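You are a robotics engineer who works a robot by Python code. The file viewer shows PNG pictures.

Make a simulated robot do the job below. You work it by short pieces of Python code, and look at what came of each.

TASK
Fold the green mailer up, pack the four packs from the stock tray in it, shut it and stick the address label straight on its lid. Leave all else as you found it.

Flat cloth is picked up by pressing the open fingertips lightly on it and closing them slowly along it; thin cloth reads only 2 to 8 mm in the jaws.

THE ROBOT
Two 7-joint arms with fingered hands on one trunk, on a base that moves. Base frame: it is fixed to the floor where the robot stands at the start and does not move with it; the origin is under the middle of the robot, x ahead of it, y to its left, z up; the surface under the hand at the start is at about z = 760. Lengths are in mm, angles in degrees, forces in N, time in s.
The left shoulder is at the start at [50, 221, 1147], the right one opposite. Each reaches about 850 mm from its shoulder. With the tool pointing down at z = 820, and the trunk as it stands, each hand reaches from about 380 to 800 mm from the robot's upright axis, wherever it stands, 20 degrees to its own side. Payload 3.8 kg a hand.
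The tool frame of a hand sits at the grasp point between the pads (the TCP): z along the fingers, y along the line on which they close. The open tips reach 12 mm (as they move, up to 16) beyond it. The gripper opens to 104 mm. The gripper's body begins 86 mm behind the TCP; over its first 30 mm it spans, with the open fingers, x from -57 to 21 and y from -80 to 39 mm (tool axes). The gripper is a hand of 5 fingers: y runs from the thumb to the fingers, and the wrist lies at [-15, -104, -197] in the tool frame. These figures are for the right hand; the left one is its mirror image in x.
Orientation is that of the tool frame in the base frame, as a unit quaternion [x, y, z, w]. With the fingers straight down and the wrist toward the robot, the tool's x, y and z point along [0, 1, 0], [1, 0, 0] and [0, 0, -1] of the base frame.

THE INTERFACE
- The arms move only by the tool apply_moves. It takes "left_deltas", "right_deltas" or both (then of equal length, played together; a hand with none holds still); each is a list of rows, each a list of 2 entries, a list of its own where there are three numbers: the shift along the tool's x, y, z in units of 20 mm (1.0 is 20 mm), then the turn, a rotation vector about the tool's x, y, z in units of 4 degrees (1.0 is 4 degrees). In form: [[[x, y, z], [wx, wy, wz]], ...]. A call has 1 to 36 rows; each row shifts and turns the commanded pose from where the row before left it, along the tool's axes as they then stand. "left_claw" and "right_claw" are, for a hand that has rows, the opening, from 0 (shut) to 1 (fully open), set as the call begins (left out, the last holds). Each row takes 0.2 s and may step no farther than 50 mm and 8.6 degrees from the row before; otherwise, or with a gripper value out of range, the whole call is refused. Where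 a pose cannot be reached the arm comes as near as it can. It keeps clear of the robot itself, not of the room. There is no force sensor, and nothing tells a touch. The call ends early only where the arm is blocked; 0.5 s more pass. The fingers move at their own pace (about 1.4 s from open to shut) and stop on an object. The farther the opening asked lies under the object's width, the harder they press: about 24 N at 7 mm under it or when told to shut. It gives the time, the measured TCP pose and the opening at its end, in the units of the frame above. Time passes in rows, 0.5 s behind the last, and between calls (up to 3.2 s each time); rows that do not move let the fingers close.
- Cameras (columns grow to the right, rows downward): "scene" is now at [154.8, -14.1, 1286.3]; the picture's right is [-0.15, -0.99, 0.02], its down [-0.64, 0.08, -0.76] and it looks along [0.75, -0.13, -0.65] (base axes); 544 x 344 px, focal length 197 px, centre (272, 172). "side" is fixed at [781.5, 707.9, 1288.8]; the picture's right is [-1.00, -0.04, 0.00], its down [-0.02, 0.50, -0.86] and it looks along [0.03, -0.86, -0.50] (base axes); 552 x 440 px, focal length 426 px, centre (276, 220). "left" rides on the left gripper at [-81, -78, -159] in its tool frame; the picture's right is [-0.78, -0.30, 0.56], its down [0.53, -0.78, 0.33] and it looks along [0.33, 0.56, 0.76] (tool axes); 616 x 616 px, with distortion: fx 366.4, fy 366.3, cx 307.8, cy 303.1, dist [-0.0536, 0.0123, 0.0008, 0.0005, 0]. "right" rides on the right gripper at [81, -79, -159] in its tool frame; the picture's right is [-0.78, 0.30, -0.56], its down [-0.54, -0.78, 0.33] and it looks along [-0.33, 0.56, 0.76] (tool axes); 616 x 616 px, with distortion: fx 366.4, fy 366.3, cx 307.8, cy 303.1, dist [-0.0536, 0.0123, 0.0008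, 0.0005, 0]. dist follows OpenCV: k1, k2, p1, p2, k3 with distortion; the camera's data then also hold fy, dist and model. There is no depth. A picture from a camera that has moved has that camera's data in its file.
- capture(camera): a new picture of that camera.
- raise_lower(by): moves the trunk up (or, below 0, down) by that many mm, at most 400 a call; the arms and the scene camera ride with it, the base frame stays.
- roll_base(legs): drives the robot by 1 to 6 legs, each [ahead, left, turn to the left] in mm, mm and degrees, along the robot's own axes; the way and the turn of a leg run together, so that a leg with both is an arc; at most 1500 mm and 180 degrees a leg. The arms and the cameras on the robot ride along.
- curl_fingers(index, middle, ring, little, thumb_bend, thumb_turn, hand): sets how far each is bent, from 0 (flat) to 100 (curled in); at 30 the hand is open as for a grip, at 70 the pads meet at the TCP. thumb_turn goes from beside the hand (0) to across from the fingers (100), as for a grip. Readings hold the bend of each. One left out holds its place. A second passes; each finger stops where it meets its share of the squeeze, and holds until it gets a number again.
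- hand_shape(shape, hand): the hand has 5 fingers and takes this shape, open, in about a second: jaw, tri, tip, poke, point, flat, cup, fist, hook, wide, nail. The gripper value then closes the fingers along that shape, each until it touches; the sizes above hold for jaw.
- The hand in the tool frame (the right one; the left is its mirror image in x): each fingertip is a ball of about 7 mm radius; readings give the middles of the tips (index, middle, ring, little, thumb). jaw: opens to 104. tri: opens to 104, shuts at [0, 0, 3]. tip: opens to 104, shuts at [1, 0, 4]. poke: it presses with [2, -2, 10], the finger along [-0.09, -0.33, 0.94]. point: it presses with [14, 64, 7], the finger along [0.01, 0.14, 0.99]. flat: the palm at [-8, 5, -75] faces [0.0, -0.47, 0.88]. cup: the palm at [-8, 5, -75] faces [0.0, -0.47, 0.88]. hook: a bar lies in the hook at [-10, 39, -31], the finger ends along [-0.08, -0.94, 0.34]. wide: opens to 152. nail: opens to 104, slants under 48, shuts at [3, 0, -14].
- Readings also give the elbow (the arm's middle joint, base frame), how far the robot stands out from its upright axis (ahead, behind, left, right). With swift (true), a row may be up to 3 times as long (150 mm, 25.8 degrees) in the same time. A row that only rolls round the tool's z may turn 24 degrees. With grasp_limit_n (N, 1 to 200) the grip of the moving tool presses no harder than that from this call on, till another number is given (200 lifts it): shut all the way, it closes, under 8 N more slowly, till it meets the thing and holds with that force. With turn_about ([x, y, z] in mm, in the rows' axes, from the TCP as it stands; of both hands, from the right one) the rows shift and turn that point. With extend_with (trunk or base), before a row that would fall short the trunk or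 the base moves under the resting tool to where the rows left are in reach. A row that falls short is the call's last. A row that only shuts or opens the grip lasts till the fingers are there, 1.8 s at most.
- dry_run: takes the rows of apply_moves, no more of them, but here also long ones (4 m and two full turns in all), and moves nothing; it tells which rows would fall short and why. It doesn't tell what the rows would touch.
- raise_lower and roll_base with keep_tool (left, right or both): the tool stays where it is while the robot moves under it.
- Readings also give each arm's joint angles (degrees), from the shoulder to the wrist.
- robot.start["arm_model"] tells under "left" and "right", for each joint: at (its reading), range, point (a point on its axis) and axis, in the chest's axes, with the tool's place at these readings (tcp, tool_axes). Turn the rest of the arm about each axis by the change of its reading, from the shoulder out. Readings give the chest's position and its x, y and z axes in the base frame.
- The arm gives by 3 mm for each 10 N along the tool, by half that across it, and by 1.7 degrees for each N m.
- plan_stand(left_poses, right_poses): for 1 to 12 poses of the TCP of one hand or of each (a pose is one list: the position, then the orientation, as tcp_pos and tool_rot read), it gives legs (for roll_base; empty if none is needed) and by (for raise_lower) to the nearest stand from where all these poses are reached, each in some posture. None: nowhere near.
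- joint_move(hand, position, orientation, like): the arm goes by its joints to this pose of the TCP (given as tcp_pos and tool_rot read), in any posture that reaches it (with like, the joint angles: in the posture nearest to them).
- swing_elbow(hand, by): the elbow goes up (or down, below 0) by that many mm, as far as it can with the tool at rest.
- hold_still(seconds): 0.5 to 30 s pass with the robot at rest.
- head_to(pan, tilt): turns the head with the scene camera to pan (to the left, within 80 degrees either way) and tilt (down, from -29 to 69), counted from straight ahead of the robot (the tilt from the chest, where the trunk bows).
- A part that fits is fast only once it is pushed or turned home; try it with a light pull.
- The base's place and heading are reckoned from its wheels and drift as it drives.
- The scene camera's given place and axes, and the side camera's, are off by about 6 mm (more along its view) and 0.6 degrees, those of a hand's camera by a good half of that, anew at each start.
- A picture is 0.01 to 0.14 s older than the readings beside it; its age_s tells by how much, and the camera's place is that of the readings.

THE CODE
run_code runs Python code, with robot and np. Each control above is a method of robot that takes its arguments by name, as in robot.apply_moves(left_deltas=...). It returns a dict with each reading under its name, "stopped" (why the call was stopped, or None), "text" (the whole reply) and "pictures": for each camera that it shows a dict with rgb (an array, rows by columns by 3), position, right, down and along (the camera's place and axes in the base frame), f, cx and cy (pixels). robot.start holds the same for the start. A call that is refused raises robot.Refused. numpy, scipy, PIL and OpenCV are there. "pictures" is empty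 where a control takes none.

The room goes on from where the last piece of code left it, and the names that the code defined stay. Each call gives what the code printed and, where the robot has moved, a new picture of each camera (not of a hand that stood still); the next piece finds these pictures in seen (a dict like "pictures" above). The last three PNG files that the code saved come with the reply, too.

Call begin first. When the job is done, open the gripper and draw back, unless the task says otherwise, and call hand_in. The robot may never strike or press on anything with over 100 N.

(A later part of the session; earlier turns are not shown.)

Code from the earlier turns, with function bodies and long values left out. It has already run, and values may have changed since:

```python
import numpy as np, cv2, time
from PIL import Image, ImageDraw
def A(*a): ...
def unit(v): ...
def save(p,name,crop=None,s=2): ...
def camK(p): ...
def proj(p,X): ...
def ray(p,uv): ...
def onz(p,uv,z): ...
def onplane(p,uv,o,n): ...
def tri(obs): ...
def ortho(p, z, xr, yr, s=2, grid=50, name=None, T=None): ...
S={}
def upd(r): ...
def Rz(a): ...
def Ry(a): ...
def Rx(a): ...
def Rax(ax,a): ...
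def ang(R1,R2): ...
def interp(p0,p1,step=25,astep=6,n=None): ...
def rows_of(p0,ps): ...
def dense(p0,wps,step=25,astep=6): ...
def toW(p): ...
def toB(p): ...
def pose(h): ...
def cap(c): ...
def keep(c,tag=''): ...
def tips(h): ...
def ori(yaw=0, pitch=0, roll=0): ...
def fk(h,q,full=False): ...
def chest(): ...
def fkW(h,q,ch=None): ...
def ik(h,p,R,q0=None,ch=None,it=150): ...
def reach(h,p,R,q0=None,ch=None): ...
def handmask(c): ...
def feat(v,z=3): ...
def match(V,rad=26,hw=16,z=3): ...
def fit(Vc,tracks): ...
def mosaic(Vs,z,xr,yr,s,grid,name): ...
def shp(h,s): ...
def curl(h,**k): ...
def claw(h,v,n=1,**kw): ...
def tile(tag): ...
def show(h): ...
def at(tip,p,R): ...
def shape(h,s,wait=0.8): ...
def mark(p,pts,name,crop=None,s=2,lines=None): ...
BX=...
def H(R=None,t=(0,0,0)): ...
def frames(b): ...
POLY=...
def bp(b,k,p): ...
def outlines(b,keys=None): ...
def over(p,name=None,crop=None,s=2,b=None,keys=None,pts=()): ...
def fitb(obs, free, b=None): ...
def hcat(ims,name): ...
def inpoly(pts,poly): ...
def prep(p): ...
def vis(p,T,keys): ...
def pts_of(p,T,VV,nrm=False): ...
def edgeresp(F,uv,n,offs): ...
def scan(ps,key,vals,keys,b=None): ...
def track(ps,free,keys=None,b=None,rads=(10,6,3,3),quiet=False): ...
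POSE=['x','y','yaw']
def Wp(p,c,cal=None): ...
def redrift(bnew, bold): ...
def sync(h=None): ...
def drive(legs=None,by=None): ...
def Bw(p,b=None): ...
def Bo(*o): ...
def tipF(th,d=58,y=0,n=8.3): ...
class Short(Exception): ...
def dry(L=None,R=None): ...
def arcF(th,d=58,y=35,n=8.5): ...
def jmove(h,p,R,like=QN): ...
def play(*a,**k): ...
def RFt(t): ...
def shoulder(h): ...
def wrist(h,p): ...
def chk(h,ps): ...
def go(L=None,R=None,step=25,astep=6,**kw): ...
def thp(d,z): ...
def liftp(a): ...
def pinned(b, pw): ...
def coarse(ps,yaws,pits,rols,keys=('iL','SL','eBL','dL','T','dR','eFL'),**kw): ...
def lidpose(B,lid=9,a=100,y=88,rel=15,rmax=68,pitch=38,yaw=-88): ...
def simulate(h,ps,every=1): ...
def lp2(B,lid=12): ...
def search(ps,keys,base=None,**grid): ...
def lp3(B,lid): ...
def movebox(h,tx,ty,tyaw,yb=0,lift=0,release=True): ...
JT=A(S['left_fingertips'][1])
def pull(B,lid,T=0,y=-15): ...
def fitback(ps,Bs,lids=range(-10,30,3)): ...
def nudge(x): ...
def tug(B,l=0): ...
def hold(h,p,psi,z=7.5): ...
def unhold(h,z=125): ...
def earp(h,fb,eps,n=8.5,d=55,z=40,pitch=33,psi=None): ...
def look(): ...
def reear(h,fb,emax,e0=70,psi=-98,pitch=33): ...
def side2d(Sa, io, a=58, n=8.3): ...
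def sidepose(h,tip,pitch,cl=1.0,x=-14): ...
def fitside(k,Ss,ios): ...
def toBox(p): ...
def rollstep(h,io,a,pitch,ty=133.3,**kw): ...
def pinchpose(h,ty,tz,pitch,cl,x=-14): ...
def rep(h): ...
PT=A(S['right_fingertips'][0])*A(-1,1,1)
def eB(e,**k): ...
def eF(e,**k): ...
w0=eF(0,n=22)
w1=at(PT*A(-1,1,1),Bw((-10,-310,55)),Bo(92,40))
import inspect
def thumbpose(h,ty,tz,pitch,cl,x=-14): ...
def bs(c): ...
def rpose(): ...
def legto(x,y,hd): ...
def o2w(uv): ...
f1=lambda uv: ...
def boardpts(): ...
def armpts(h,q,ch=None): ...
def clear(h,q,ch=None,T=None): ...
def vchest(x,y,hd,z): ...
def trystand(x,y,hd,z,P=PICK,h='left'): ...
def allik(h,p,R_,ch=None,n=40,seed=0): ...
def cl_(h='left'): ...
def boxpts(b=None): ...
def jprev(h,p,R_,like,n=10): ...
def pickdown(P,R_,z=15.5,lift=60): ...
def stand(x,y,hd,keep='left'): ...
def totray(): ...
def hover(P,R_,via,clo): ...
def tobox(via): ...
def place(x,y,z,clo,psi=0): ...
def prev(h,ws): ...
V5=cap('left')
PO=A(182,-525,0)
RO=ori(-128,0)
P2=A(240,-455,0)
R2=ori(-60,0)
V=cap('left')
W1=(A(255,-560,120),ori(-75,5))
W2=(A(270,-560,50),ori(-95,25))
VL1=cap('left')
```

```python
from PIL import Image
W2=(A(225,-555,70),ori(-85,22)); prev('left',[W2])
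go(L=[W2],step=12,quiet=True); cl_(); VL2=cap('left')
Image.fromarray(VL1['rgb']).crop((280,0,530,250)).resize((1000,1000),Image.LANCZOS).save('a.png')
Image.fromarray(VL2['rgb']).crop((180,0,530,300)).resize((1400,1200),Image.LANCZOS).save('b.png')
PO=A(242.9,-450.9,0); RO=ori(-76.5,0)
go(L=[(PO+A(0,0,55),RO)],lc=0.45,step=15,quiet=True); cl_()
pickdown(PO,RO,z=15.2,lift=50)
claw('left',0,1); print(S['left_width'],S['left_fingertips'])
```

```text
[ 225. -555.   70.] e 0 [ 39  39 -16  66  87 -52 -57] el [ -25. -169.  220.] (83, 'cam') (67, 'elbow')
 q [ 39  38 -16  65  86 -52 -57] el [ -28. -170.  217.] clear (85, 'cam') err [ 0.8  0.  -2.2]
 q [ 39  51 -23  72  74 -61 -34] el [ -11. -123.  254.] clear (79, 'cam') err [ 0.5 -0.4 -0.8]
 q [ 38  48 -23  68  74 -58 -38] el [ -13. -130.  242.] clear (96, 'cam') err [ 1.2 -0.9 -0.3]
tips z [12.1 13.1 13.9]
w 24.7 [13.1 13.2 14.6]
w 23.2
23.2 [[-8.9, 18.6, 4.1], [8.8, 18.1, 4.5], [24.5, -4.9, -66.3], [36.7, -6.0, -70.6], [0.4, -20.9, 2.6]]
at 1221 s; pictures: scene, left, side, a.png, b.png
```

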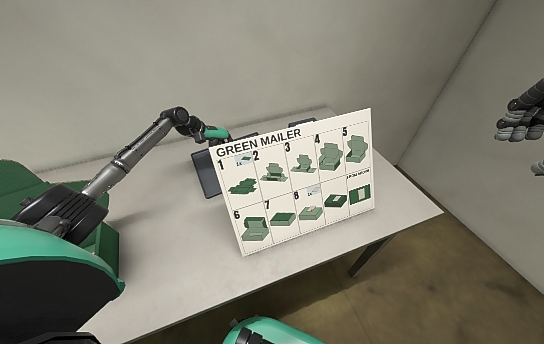

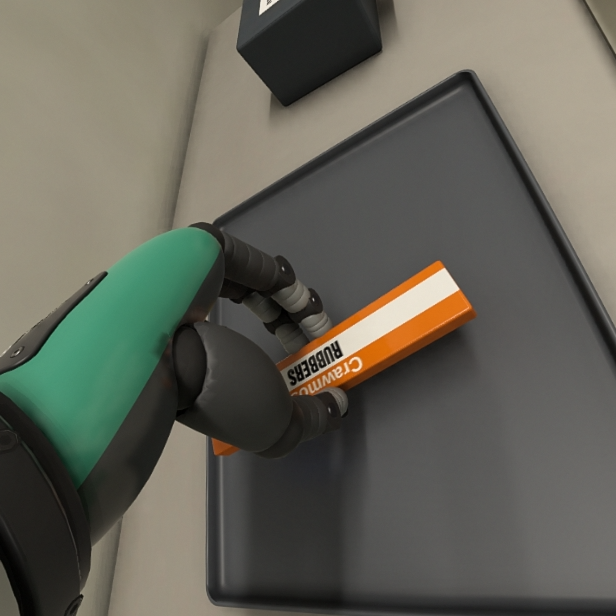

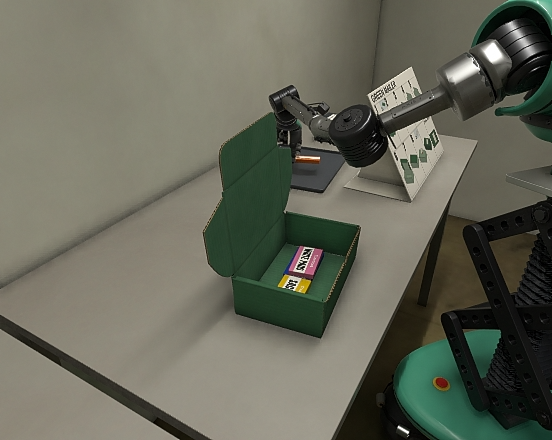

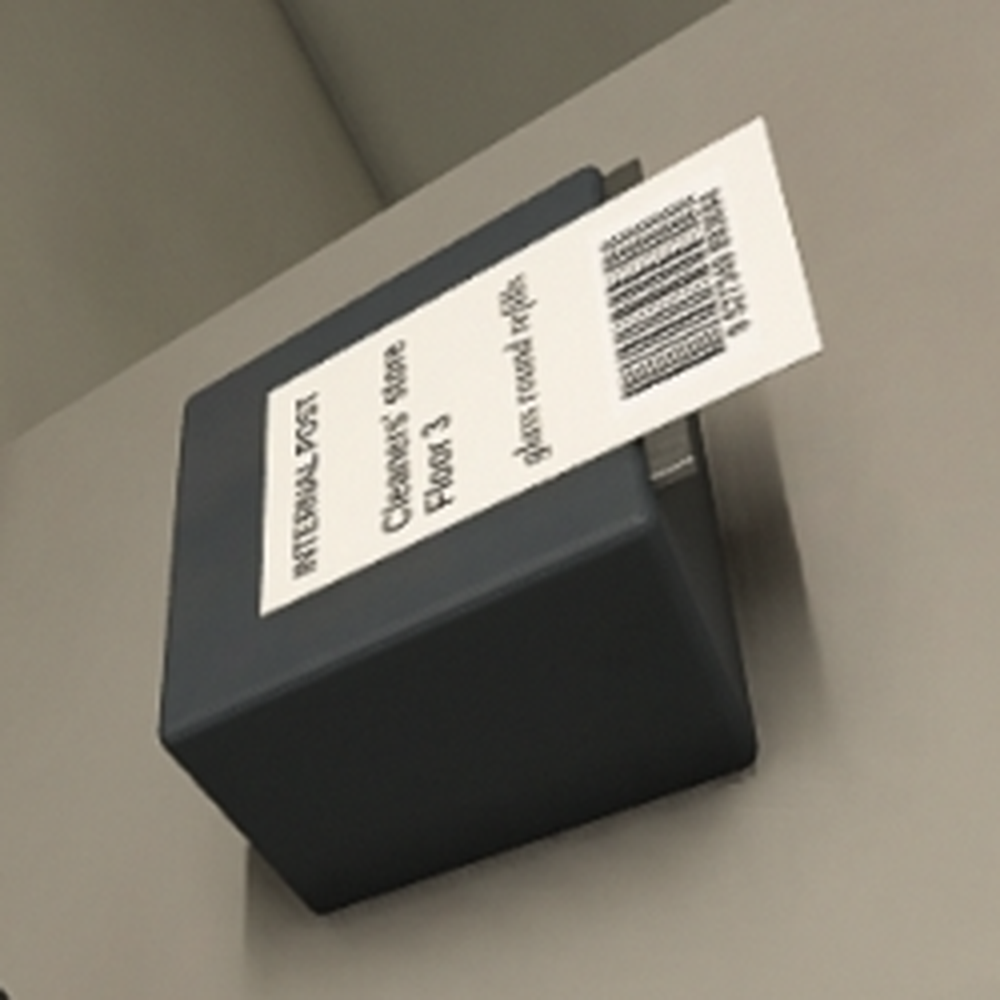

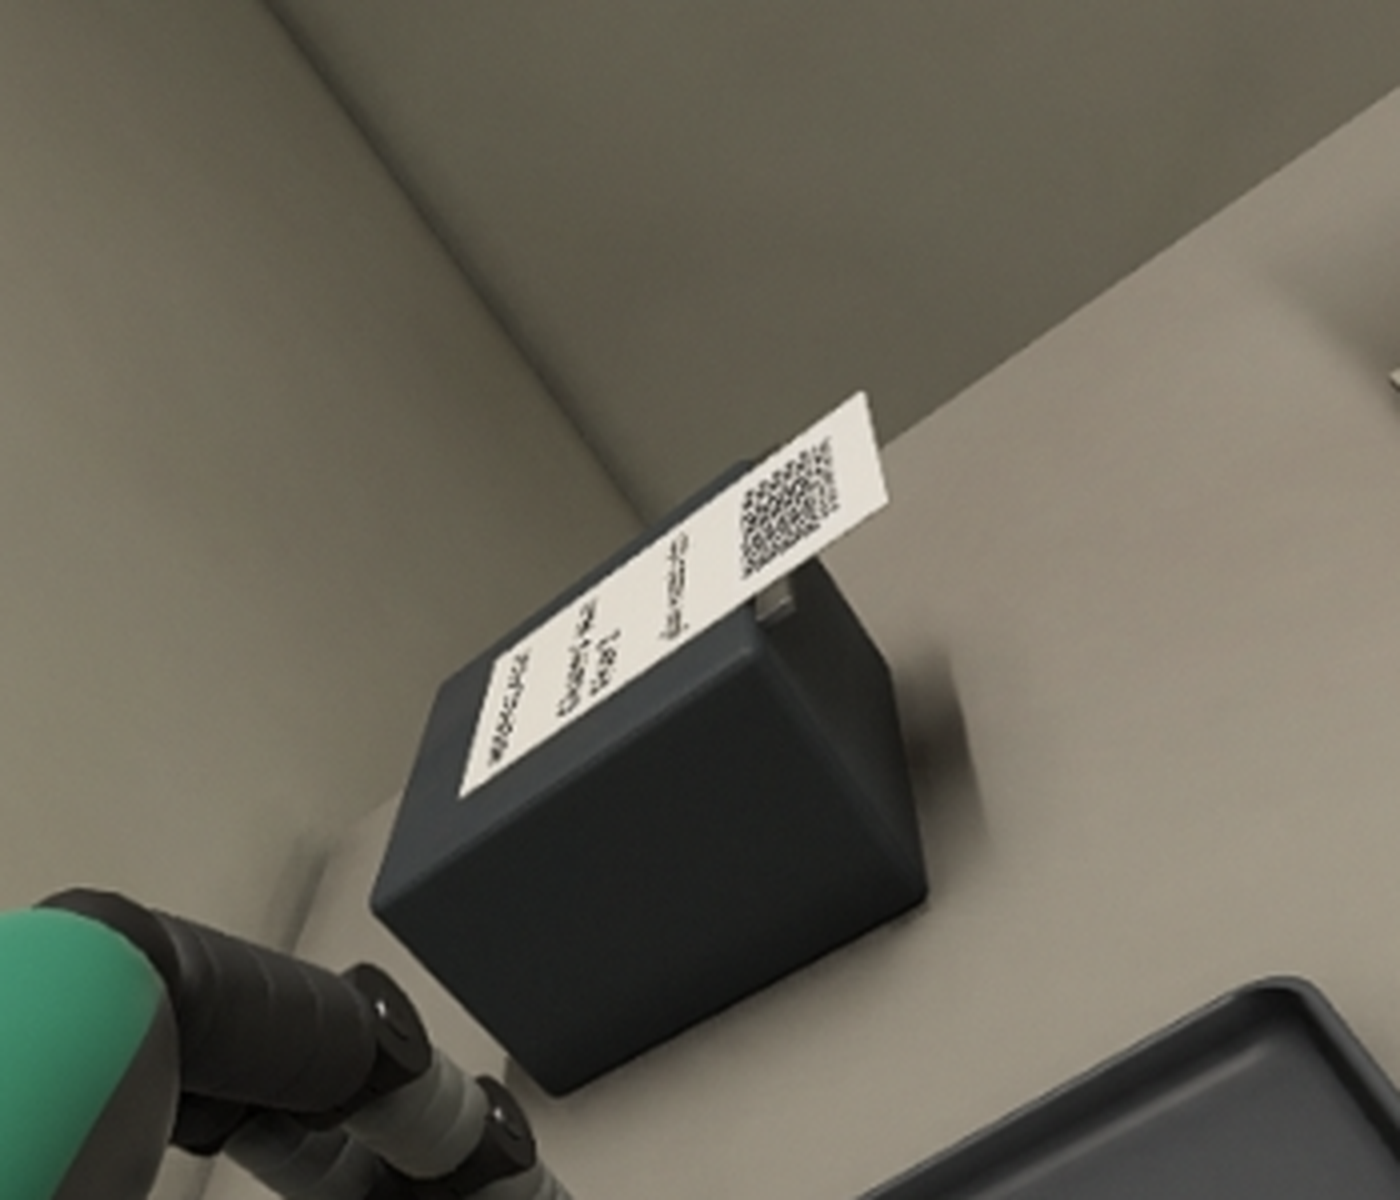

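```python
g1=lambda u:A(280+u[0]/4-0.375,u[1]/4-0.375); g2=lambda u:A(180+u[0]/4-0.375,u[1]/4-0.375)
LB=[]
for a,b in (((261,616),(460,797)),((270,390),(497,660)),((761,116),(863,391)),((822,349),(887,501)),((163,740),(372,908)),((186,400),(441,688)),((656,520),(755,648)),((320,913),(556,1098)),((757,762),(928,897)),((655,480),(768,622)),((693,462),(794,604))):
    r=tri([(VL1,g1(a)),(VL2,g2(b))]); print(r); LB.append(r[0])
LB=np.array(LB)
b1=tobox([(A(245,-390,90),ori(-55,0)),(A(220,-330,110),ori(-40,0))])
```

```text
(array([ 240.3, -759.9,   74.4]), [0.3, 0.3])
(array([ 230.5, -837.6,   73.6]), [0.3, 0.3])
(array([ 117.4, -821.8,   73. ]), [0.1, 0.1])
(array([ 127.6, -744.6,   74. ]), [0.0, 0.0])
(array([ 269. , -742.8,   71.9]), [0.0, 0.0])
(array([ 254.3, -861.1,   71.4]), [0.2, 0.2])
(array([ 162.6, -727.4,   72.2]), [0.3, 0.3])
(array([ 269.3, -743.3,    0.5]), [0.2, 0.2])
(array([ 163.5, -728.5,    0.3]), [0.0, 0.0])
(array([ 159.6, -740.5,   70. ]), [0.5, 0.5])
(array([ 153. , -739.3,   70.3]), [0.1, 0.1])
 q [-33  53  42 126  49 -69  27] el [-136.   50.  267.] clear (59, 'cam') err [ 0.9  2.6 -2.1]
None (array([-447.9, -294.8]), np.float64(-37.93070617783997)) [ 151.9 -270.8  124.2] [-234.2 -711.5  367. ]
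 q [-19  75  18 121  52 -60  40] el [-103.   77.  328.] clear (55, 'cam') err [0. 0. 0.]
23.1
Traceback (most recent call last):
  File "code155", line 6, in <module>
    b1=tobox([(A(245,-390,90),ori(-55,0)),(A(220,-330,110),ori(-40,0))])
  File "code140", line 4, in tobox
    go(L=[(A(-20,-215,130),ori(-15,0))],step=20,quiet=True); cl_()
    ~~^^^^^^^^^^^^^^^^^^^^^^^^^^^^^^^^^^^^^^^^^^^^^^^^^^^^^
  File "code37", line 13, in go
    if l: chk('left',l)
          ~~~^^^^^^^^^^
  File "code37", line 7, in chk
    if min(d)<min(246,d0-1) or max(d)>max(612,d0+1): raise Short('%s wrist distance %s'%(h,np.round(d)))
                                                     ^^^^^^^^^^^^^^^^^^^^^^^^^^^^^^^^^^^^^^^^^^^^^^^^^^^
Short: left wrist distance [340. 322. 303. 284. 266. 248. 230. 212. 194. 177.]
at 1226 s; pictures: scene, right, left, side
```

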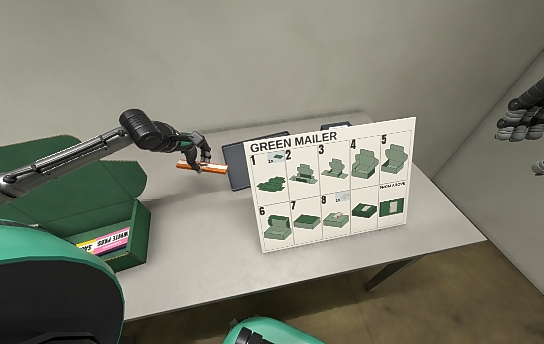

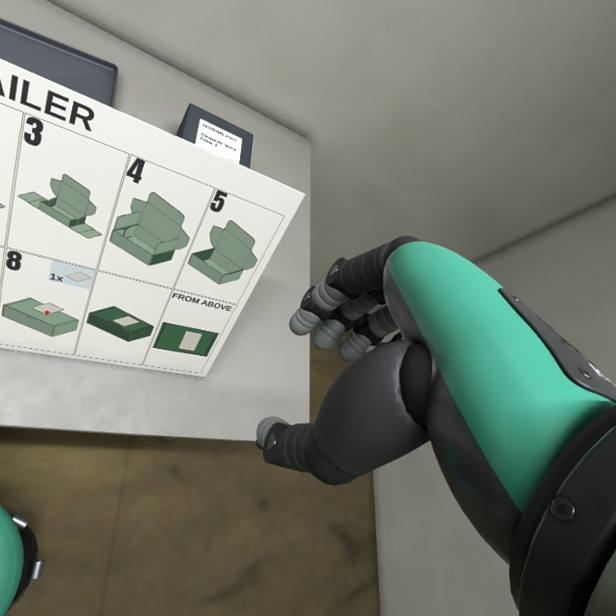

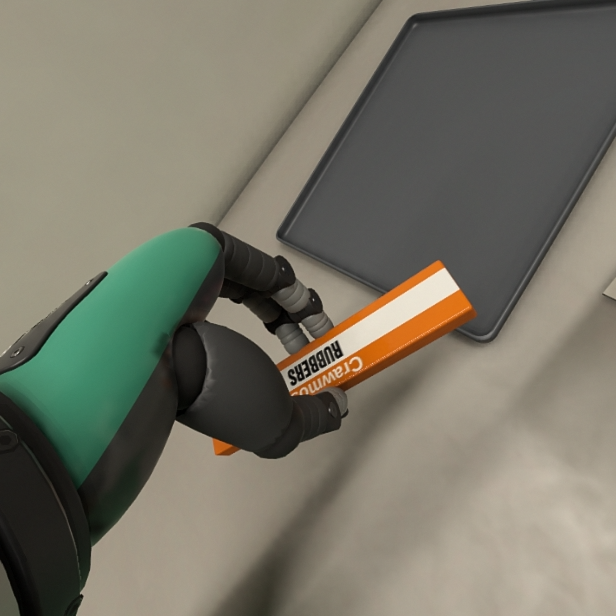

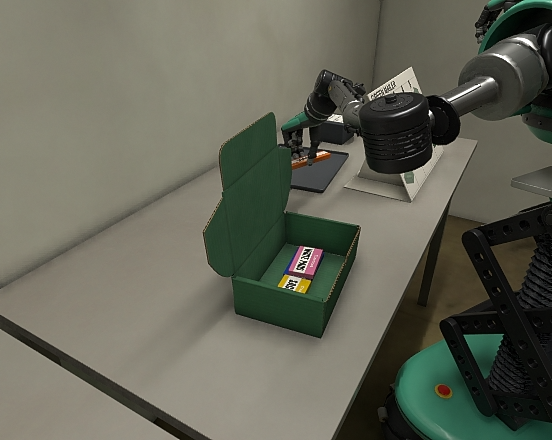

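```python
print(S.get('cut short'))
stand(-530,-200,-12); cl_(); print(S['left_width'])
if abs(rpose()[1]+12)<4 and rpose()[0][0]<-510:
    go(L=[(A(-20,-215,130),ori(-15,0))],step=20,quiet=True); cl_()
    ps=look(); b1=dict(BX); track([ps[3],ps[2]],POSE,b=b1,rads=(12,8,5,3)); over(ps[2],'b.png',None,2,b=b1)
```

```text
leg 1
None (array([-449.3, -299.8]), np.float64(-36.73070617783997)) [ 150.7 -270.5  124.2] [-225.2 -706.1  366.7]
 q [-13  82  10 120  54 -56  44] el [-93.  74. 360.] clear (55, 'cam') err [0. 0. 0.]
23.1
at 1227 s; pictures: scene, right, side
```

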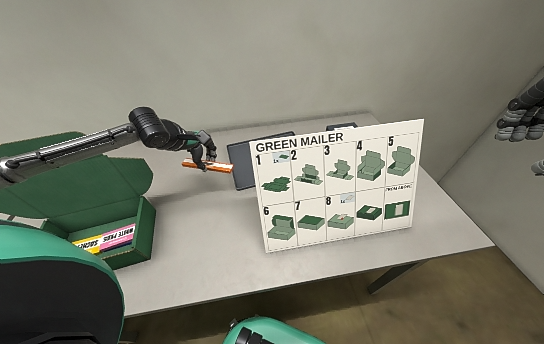

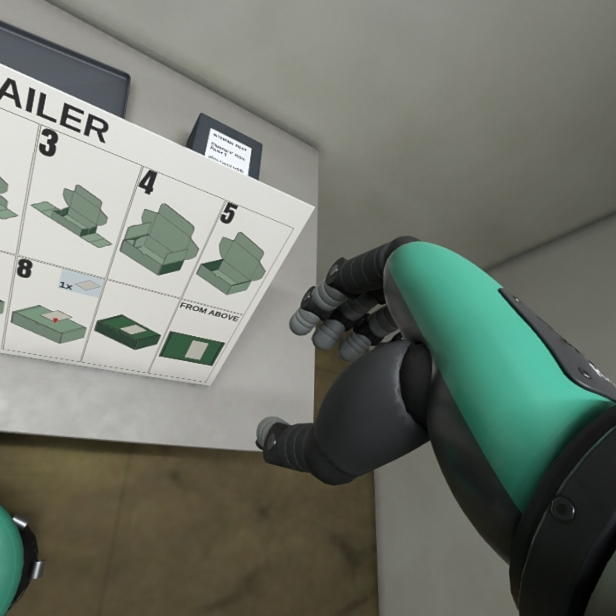

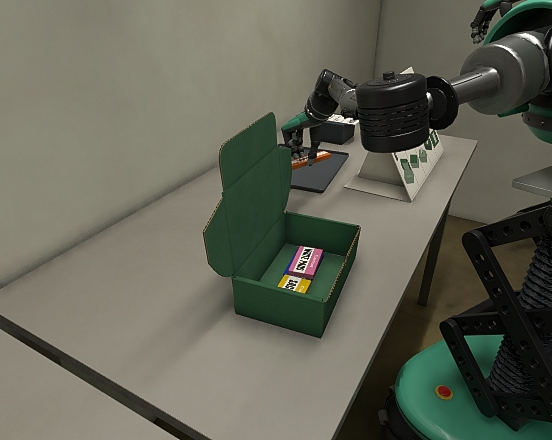

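```python
go(L=[(A(210,-310,105),ori(-30,0))],step=15,quiet=True); cl_()
stand(-450,-298,-20); cl_()
go(L=[(A(140,-268,125),ori(-30,0))],step=15,quiet=True); cl_()
stand(-530,-200,-12); cl_(); print(S['left_width'])
if abs(rpose()[1]+12)<4 and rpose()[0][0]<-510:
    go(L=[(A(-20,-215,130),ori(-15,0))],step=20,quiet=True); cl_()
    ps=look(); b1=dict(BX); track([ps[3],ps[2]],POSE,b=b1,rads=(12,8,5,3)); over(ps[2],'b.png',None,2,b=b1)
```

```text
q [ 26  63 -20 103  48 -64  31] el [-72.  18. 282.] clear (39, 'cam') err [ 1.  -1.6  0.1]
None (array([-445.3, -293.1]), np.float64(-19.73070617783997)) [ 211.  -308.1  105.1] [-115.7 -622.7  365.3]
 q [ 50  36 -36  88  39 -70  19] el [-106.  -19.  237.] clear (39, 'cam') err [0. 0. 0.]
 q [ 38  48 -30 110  42 -74  26] el [-141.   48.  237.] clear (61, 'cam') err [-0.   0.7 -0.4]
None (array([-532.6, -199.9]), np.float64(-11.130706177839969)) [ 141.4 -260.5  122.8] [-155.3 -476.1  365.9]
 q [ 63  15 -44  68  35 -69  15] el [-191.   11.  258.] clear (65, 'cam') err [0. 0. 0.]
23.0
 q [ 43  30 -43 116  22 -91  46] el [-251.  100.  201.] clear (136, 'knuckle') err [0.8 0.4 1.4]
{'x': 32.8, 'y': 58.6, 'yaw': 2.0}
at 1240 s; pictures: scene, right, left, side, b.png
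```

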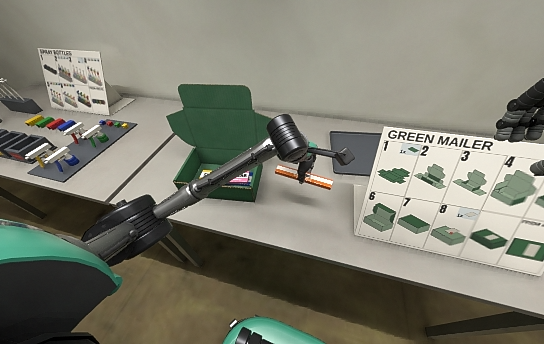

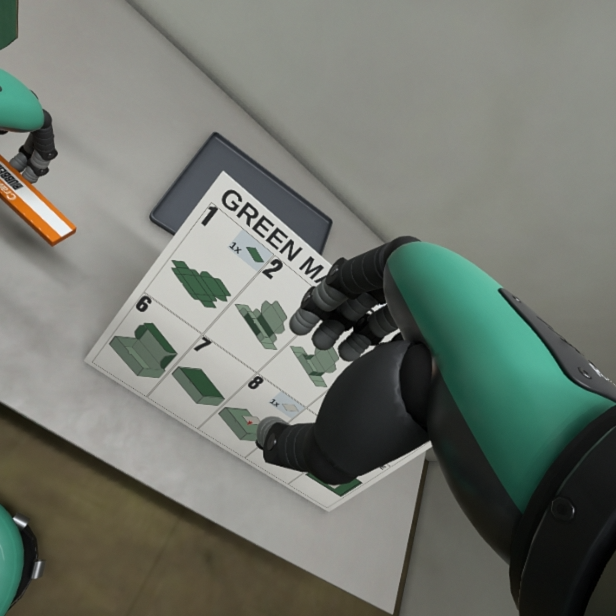

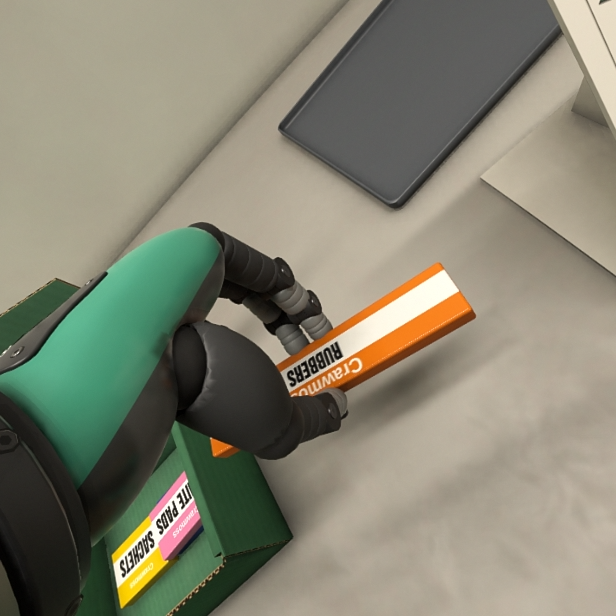

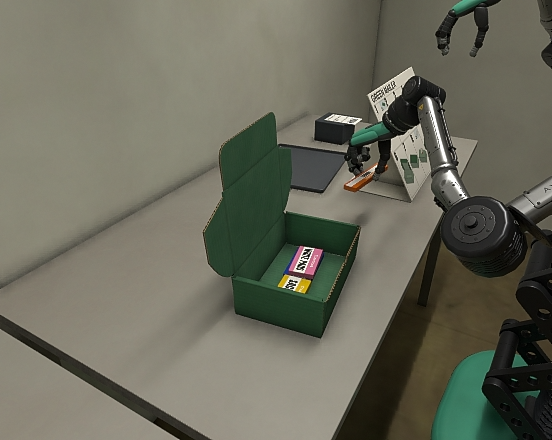

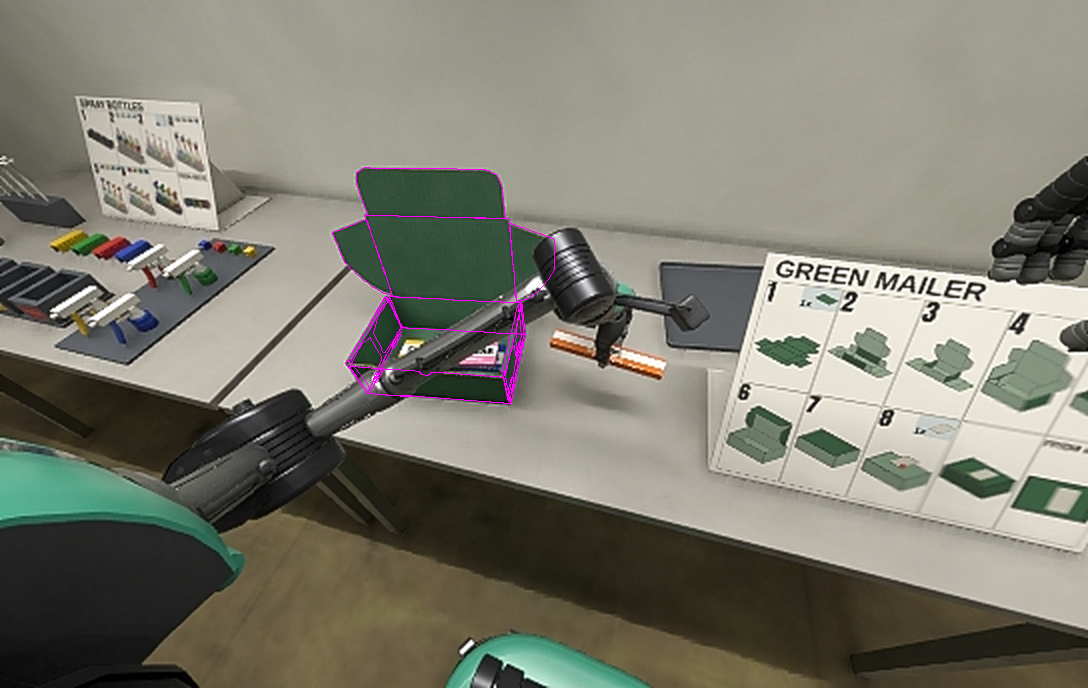

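```python
redrift(b1,BX); sync()
place(10,-18,36.5,0.5)
ps=look(); track(ps,POSE,rads=(5,3))
```

```text
drift [0.4 4.  0. ] 0.6480689074835988
 q [ 21  60 -15 114  39 -74  42] el [-329.  239.  262.] clear (313, 'cam') err [0.2 0.1 2.3]
at [  9.4 -17.1  39.5] 22.8
opened 53.0
{'x': 33.1, 'y': 54.6, 'yaw': 1.5}
at 1250 s; pictures: scene, left, side
```

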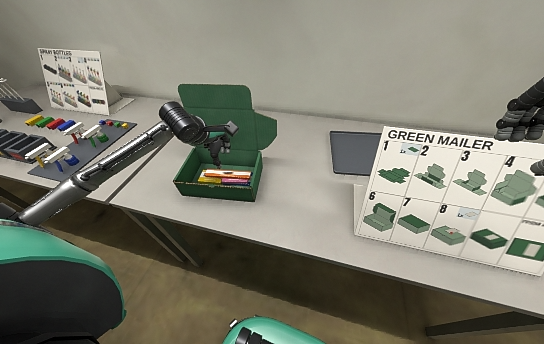

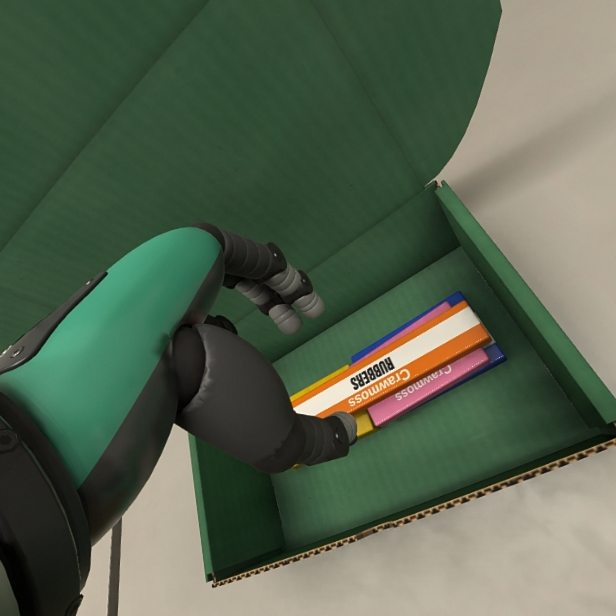

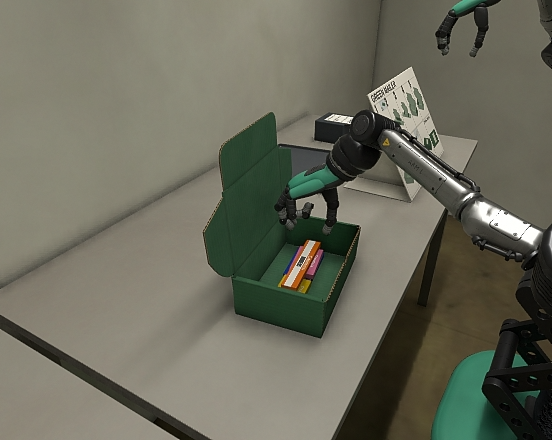

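```python
stand(-480,54,0); cl_()
upd(robot.head_to(pan=0,tilt=38))
go(R=[(A(-70,-170,300),ori(10,10))],quiet=True)
ps=look(); b1=dict(BX); track([ps[3],ps[2],ps[1]],POSE,b=b1,rads=(12,8,5,3)); over(ps[2],'b.png',None,2,b=b1)
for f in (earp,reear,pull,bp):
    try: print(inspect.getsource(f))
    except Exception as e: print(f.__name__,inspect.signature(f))
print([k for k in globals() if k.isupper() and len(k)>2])
```

```text
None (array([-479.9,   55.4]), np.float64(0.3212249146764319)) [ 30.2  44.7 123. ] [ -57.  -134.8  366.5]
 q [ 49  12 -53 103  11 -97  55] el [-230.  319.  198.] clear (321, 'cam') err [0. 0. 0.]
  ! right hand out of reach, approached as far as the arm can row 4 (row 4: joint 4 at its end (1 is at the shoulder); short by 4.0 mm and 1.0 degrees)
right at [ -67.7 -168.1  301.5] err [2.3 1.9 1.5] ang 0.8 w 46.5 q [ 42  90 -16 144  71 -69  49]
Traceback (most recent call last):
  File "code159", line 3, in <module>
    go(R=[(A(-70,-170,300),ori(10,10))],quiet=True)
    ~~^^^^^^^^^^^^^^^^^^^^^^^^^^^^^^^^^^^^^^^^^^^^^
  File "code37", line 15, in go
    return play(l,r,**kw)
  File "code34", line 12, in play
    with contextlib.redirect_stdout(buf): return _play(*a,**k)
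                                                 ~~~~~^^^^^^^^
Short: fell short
at 1261 s; pictures: scene, right, left, side
```

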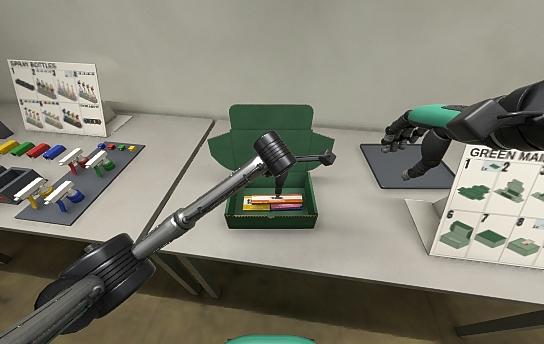

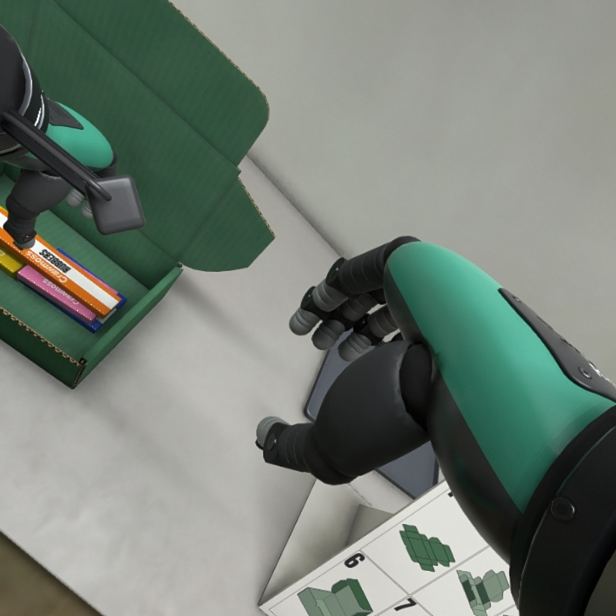

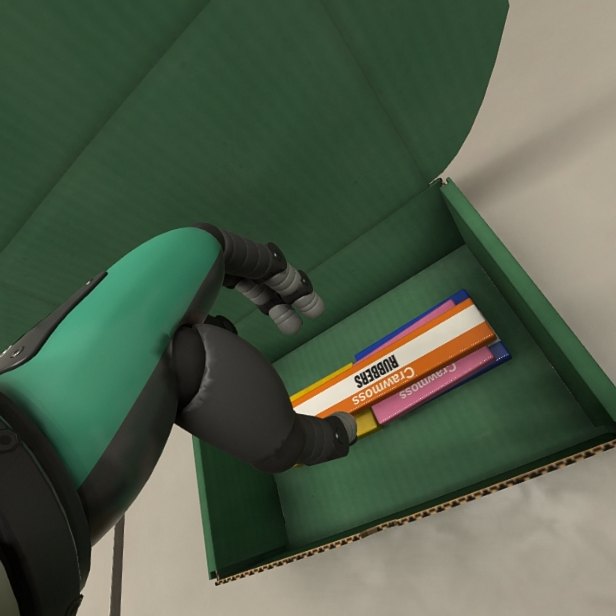

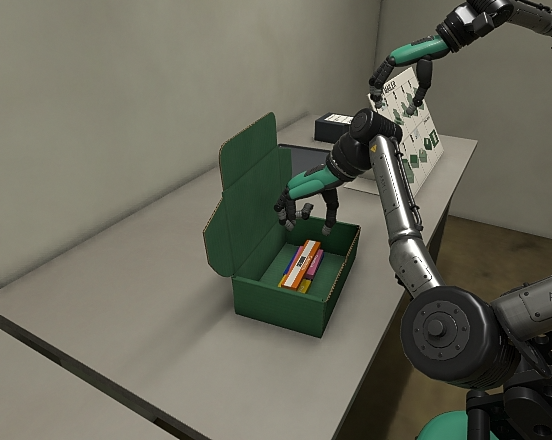

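```python
go(R=[(A(-10,-160,290),ori(10,5))],quiet=True); sync()
ps=look(); b1=dict(BX); track([ps[3],ps[2],ps[1]],POSE,b=b1,rads=(12,8,5,3)); redrift(b1,BX); sync()
ps=look(); track(ps,POSE+['F','B','lid','dL','dR','T'],rads=(5,3)); over(ps[1],'b.png',None,1.5)
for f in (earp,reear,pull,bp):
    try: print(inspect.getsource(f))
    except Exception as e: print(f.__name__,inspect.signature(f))
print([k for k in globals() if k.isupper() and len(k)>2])
```

```text
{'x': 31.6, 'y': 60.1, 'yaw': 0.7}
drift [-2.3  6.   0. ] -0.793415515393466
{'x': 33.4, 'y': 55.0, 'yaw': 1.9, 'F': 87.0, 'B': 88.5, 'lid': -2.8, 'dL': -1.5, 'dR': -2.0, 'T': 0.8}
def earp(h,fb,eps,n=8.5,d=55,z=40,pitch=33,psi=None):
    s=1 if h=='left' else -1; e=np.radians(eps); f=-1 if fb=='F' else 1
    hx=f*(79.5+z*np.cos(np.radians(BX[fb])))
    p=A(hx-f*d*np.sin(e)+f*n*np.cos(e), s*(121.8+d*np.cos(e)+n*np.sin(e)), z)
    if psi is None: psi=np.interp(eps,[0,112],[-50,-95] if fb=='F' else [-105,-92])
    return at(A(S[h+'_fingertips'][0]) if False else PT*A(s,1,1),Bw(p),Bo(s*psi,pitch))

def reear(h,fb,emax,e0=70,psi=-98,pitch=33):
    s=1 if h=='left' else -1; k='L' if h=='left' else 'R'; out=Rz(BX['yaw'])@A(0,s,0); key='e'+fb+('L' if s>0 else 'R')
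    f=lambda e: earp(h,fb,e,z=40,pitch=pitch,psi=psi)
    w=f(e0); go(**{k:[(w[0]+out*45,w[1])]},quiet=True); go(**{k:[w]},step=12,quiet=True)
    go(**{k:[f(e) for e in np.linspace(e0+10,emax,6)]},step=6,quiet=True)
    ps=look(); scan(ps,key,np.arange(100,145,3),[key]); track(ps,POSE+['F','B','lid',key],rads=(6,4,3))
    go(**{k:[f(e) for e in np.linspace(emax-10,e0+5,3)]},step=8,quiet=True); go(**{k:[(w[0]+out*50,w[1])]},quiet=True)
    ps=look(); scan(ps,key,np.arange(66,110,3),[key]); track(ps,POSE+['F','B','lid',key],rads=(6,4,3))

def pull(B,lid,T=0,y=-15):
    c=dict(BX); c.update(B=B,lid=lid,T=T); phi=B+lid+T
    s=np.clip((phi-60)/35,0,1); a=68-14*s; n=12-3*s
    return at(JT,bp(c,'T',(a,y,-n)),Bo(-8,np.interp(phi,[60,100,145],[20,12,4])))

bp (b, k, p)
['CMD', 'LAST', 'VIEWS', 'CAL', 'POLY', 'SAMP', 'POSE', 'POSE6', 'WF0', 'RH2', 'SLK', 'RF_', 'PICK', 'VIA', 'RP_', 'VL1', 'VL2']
at 1262 s; pictures: scene, right, side, b.png
```

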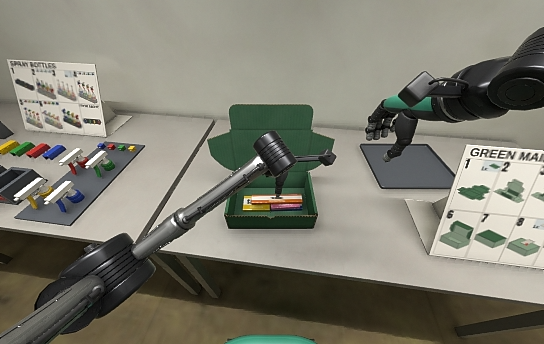

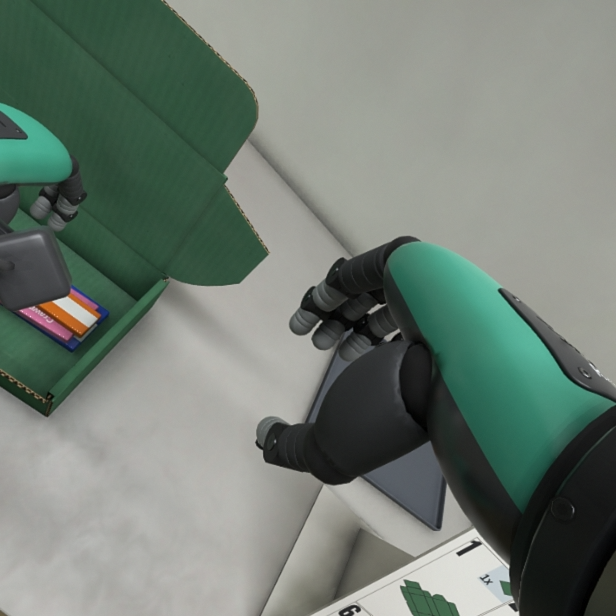

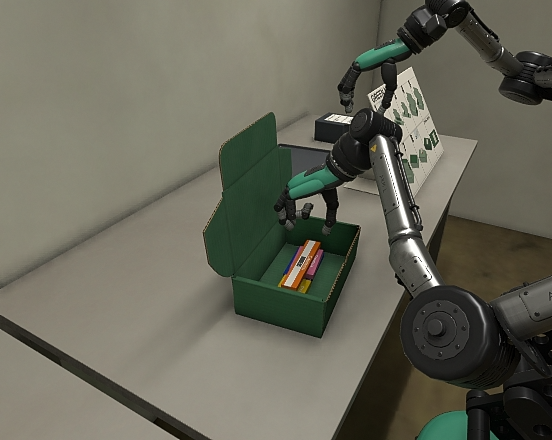

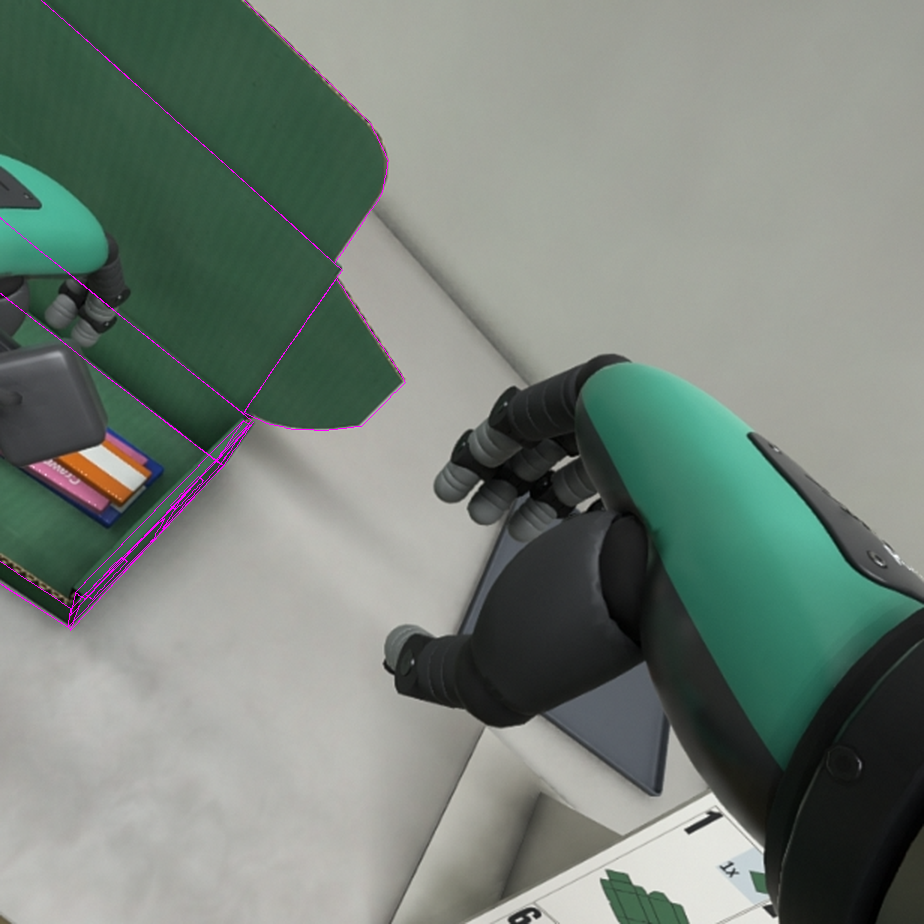

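```python
for k in ('lid','T','dL','dR'): print(k,np.round(np.array(POLY[k]),1).tolist())
for k,p in (('lid',(0,0,0)),('lid',(155,0,0)),('T',(60,-70,0)),('T',(60,-70,10)),('dL',(60,100,0)),('dL',(100,60,10)),('dR',(100,60,10))): print(k,p,toBox(bp(BX,k,p)))
print(PT,JT)
claw('left',0.9,1)
Rh=Bo(-85)
go(L=[(Bw((-40,28,125)),Rh)],quiet=True); cl_()
go(L=[(Bw((-48,28,60)),Rh),(Bw((-48,28,24)),Rh)],step=12,quiet=True); rep('left'); cl_()
```

```text
lid [[0.0, 114.5], [155.0, 114.5], [155.0, -114.5], [0.0, -114.5]]
T [[0.0, 109.5], [50.0, 109.5], [65.0, 103.5], [72.0, 88.0], [72.0, -88.0], [65.0, -103.5], [50.0, -109.5], [0.0, -109.5]]
dL [[2, 0], [8, 18], [22, 36], [43, 53], [68, 68], [123, 68], [148, 0]]
dR [[2, 0], [8, -18], [22, -36], [43, -53], [68, -68], [123, -68], [148, 0]]
lid (0, 0, 0) [81.6  0.  79.3]
lid (155, 0, 0) [ 93.4   0.  233.8]
T (60, -70, 0) [ 97.2 -70.  293.7]
T (60, -70, 10) [ 87.2 -70.  294.3]
dL (60, 100, 0) [ 88.7 214.5 138.9]
dL (100, 60, 10) [ 80.8 174.7 179.6]
dR (100, 60, 10) [ 77.2 -54.9 179.9]
[-13.8  62.5   0.4] [10.3 43.   3.7]
 q [ 52  30 -46 100  74 -79 -35] el [-240.  400.  230.] clear (401, 'knuckle') err [-0.4  0.8 -3.8]
w 95.6 idx [-52.6 -24.5  16.1] mid [-35.5 -22.   17.4] th [-52.7  83.7  19.2] err [ 0.1  2.1 -2.4]
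 q [ 43  30 -49  94  70 -69 -43] el [-269.  395.  200.] clear (403, 'knuckle') err [ 0.   2.1 -2.4]
at 1268 s; pictures: scene, left, side
```

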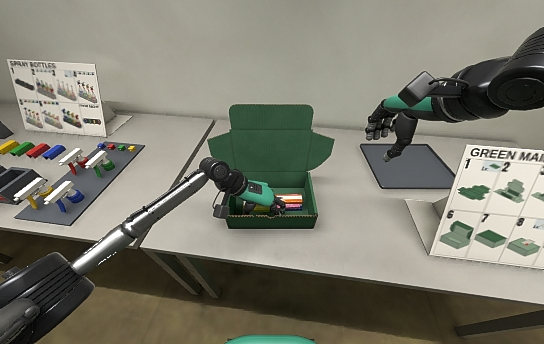

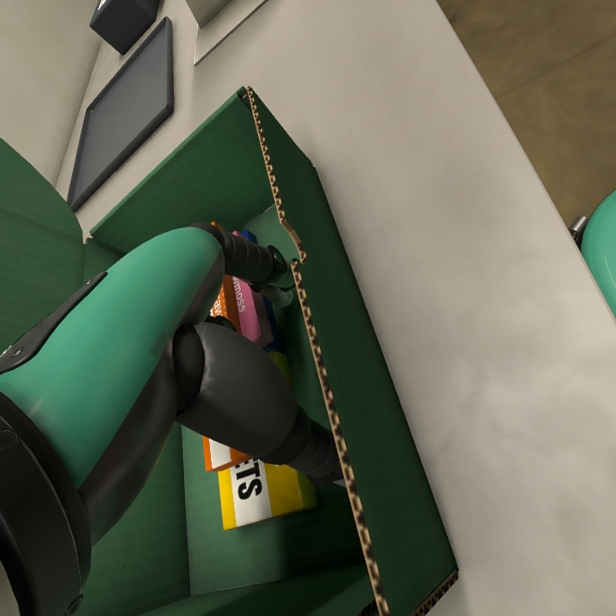

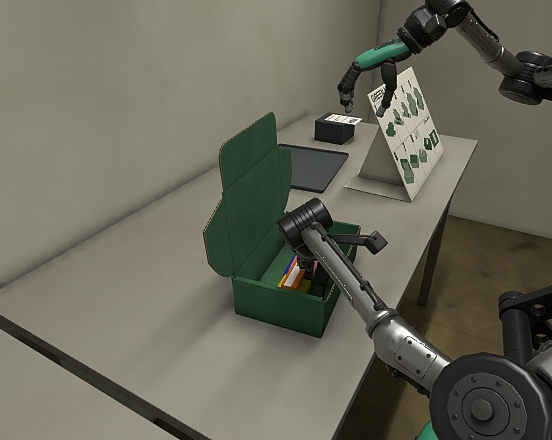

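```python
go(L=[(Bw((-48,28,10)),Rh)],step=4,quiet=True); rep('left')
def tuckp(Phi,T,pitch,a=58,y=-50,n=0):
    c=dict(BX); c.update(lid=Phi-BX['B'],T=T)
    return at(A(0,0,3.3),bp(c,'T',(a,y,n)),Bo(0,pitch))
Phi0=BX['B']+BX['lid']
TP=[(Phi0,0,14),(92,12,36),(97,25,54),(95,45,70),(91,65,78),(88,85,85),(86,101,90)]
shape('right','jaw',0.4); claw('right',0.4,1)
w0=tuckp(Phi0,0,10,a=110); w1=tuckp(Phi0,0,12)
prev('right',[w0,w1]+[tuckp(*t) for t in TP]); dry(R=[w0,w1]+[tuckp(*t) for t in TP])
go(R=[(A(40,-60,345),ori(5,10)),w0],quiet=True); cl_('right')
go(R=[w1],step=10,quiet=True); rep('right')
ps=look(); track(ps,POSE+['B','lid','T'],rads=(5,3)); over(ps[1],'b.png',None,1.5)
```

```text
w 95.0 idx [-53.3 -26.3   8.6] mid [-36.3 -23.4  10.7] th [-53.6  81.9  10.3] err [-0.7  0.4  3.4]
Traceback (most recent call last):
  File "code162", line 7, in <module>
    shape('right','jaw',0.4); claw('right',0.4,1)
    ~~~~~^^^^^^^^^^^^^^^^^^^
  File "code18", line 4, in shape
    shp(h,s); upd(robot.hold_still(seconds=wait)); print(h,s,S[h+'_fingertips'])
                  ~~~~~~~~~~~~~~~~^^^^^^^^^^^^^^
Refused: 0.4 is not a number from 0.5 to 30
at 1271 s; pictures: scene, right, left, side
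```

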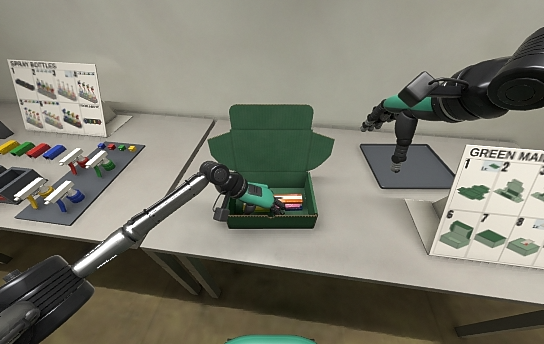

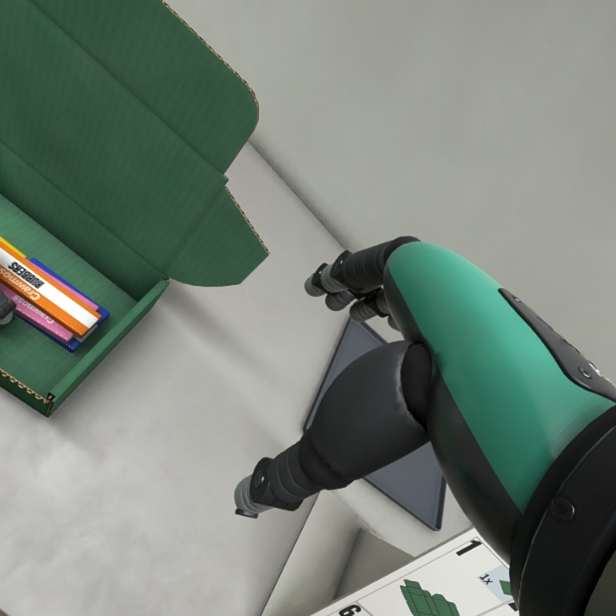

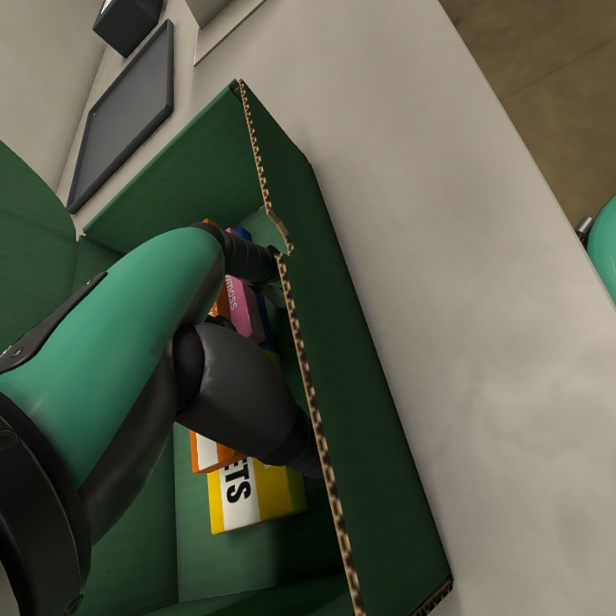

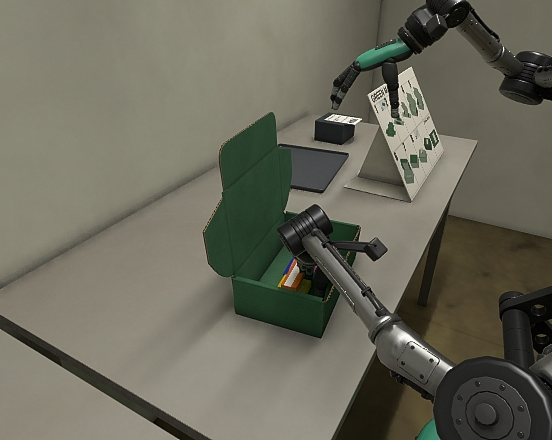

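```python
claw('right',0.4,2,grasp_limit_n=200)
w0=tuckp(Phi0,0,10,a=110); w1=tuckp(Phi0,0,12)
prev('right',[w0,w1]+[tuckp(*t) for t in TP]); dry(R=[w0,w1]+[tuckp(*t) for t in TP])
go(R=[(A(40,-60,345),ori(5,10)),w0],quiet=True); cl_('right')
go(R=[w1],step=10,quiet=True); rep('right')
ps=look(); track(ps,POSE+['B','lid','T'],rads=(5,3)); over(ps[1],'b.png',None,1.5)
```

```text
[136.   8. 347.] e 0 [ 83  20 -51  92  34 -95  48] el [-149. -248.  349.] (161, 'elbow') (82, 'thumb')
[132.   8. 295.] e 0 [ 76  23 -54  98  30 -91  51] el [-161. -264.  317.] (149, 'elbow') (37, 'knuckle')
[132.   8. 295.] e 0 [ 75  24 -54  99  28 -90  52] el [-163. -267.  315.] (147, 'elbow') (37, 'knuckle')
[ 95.   7. 293.] e 0 [ 66  34 -61 120   3 -84  66] el [-197. -311.  282.] (141, 'elbow') (42, 'knuckle')
[ 64.   6. 284.] e 0 [ 59  39 -70 128 -26 -80  77] el [-227. -333.  257.] (149, 'elbow') (70, 'knuckle')
[ 56.   6. 272.] e 0 [ 54  40 -78 124 -53 -78  90] el [-244. -336.  239.] (154, 'elbow') (85, 'knuckle')
[ 58.   6. 259.] e 0 [ 52  39 -81 117 -66 -78  98] el [-248. -331.  230.] (154, 'elbow') (87, 'knuckle')
[ 61.   6. 242.] e 0 [ 51  36 -84 109 -77 -80 106] el [-248. -321.  221.] (152, 'elbow') (70, 'wrist')
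[ 67.   6. 227.] e 0 [ 50  34 -86 102 -83 -83 112] el [-246. -310.  215.] (151, 'elbow') (41, 'wrist')
every row is in reach
 q [ 82  20 -51  92  34 -95  47] el [-149. -249.  348.] clear (160, 'elbow') err [-2.7 -0.9 -1.2]
w 41.1 idx [123.2 -43.4 298.1] mid [124.1 -61.3 299. ] th [ 68.6 -50.7 288.6] err [-0.6  0.1  2. ]
{'x': 33.2, 'y': 55.5, 'yaw': 1.9, 'B': 89.0, 'lid': -4.2, 'T': 2.5}
at 1279 s; pictures: scene, right, side, b.png
```

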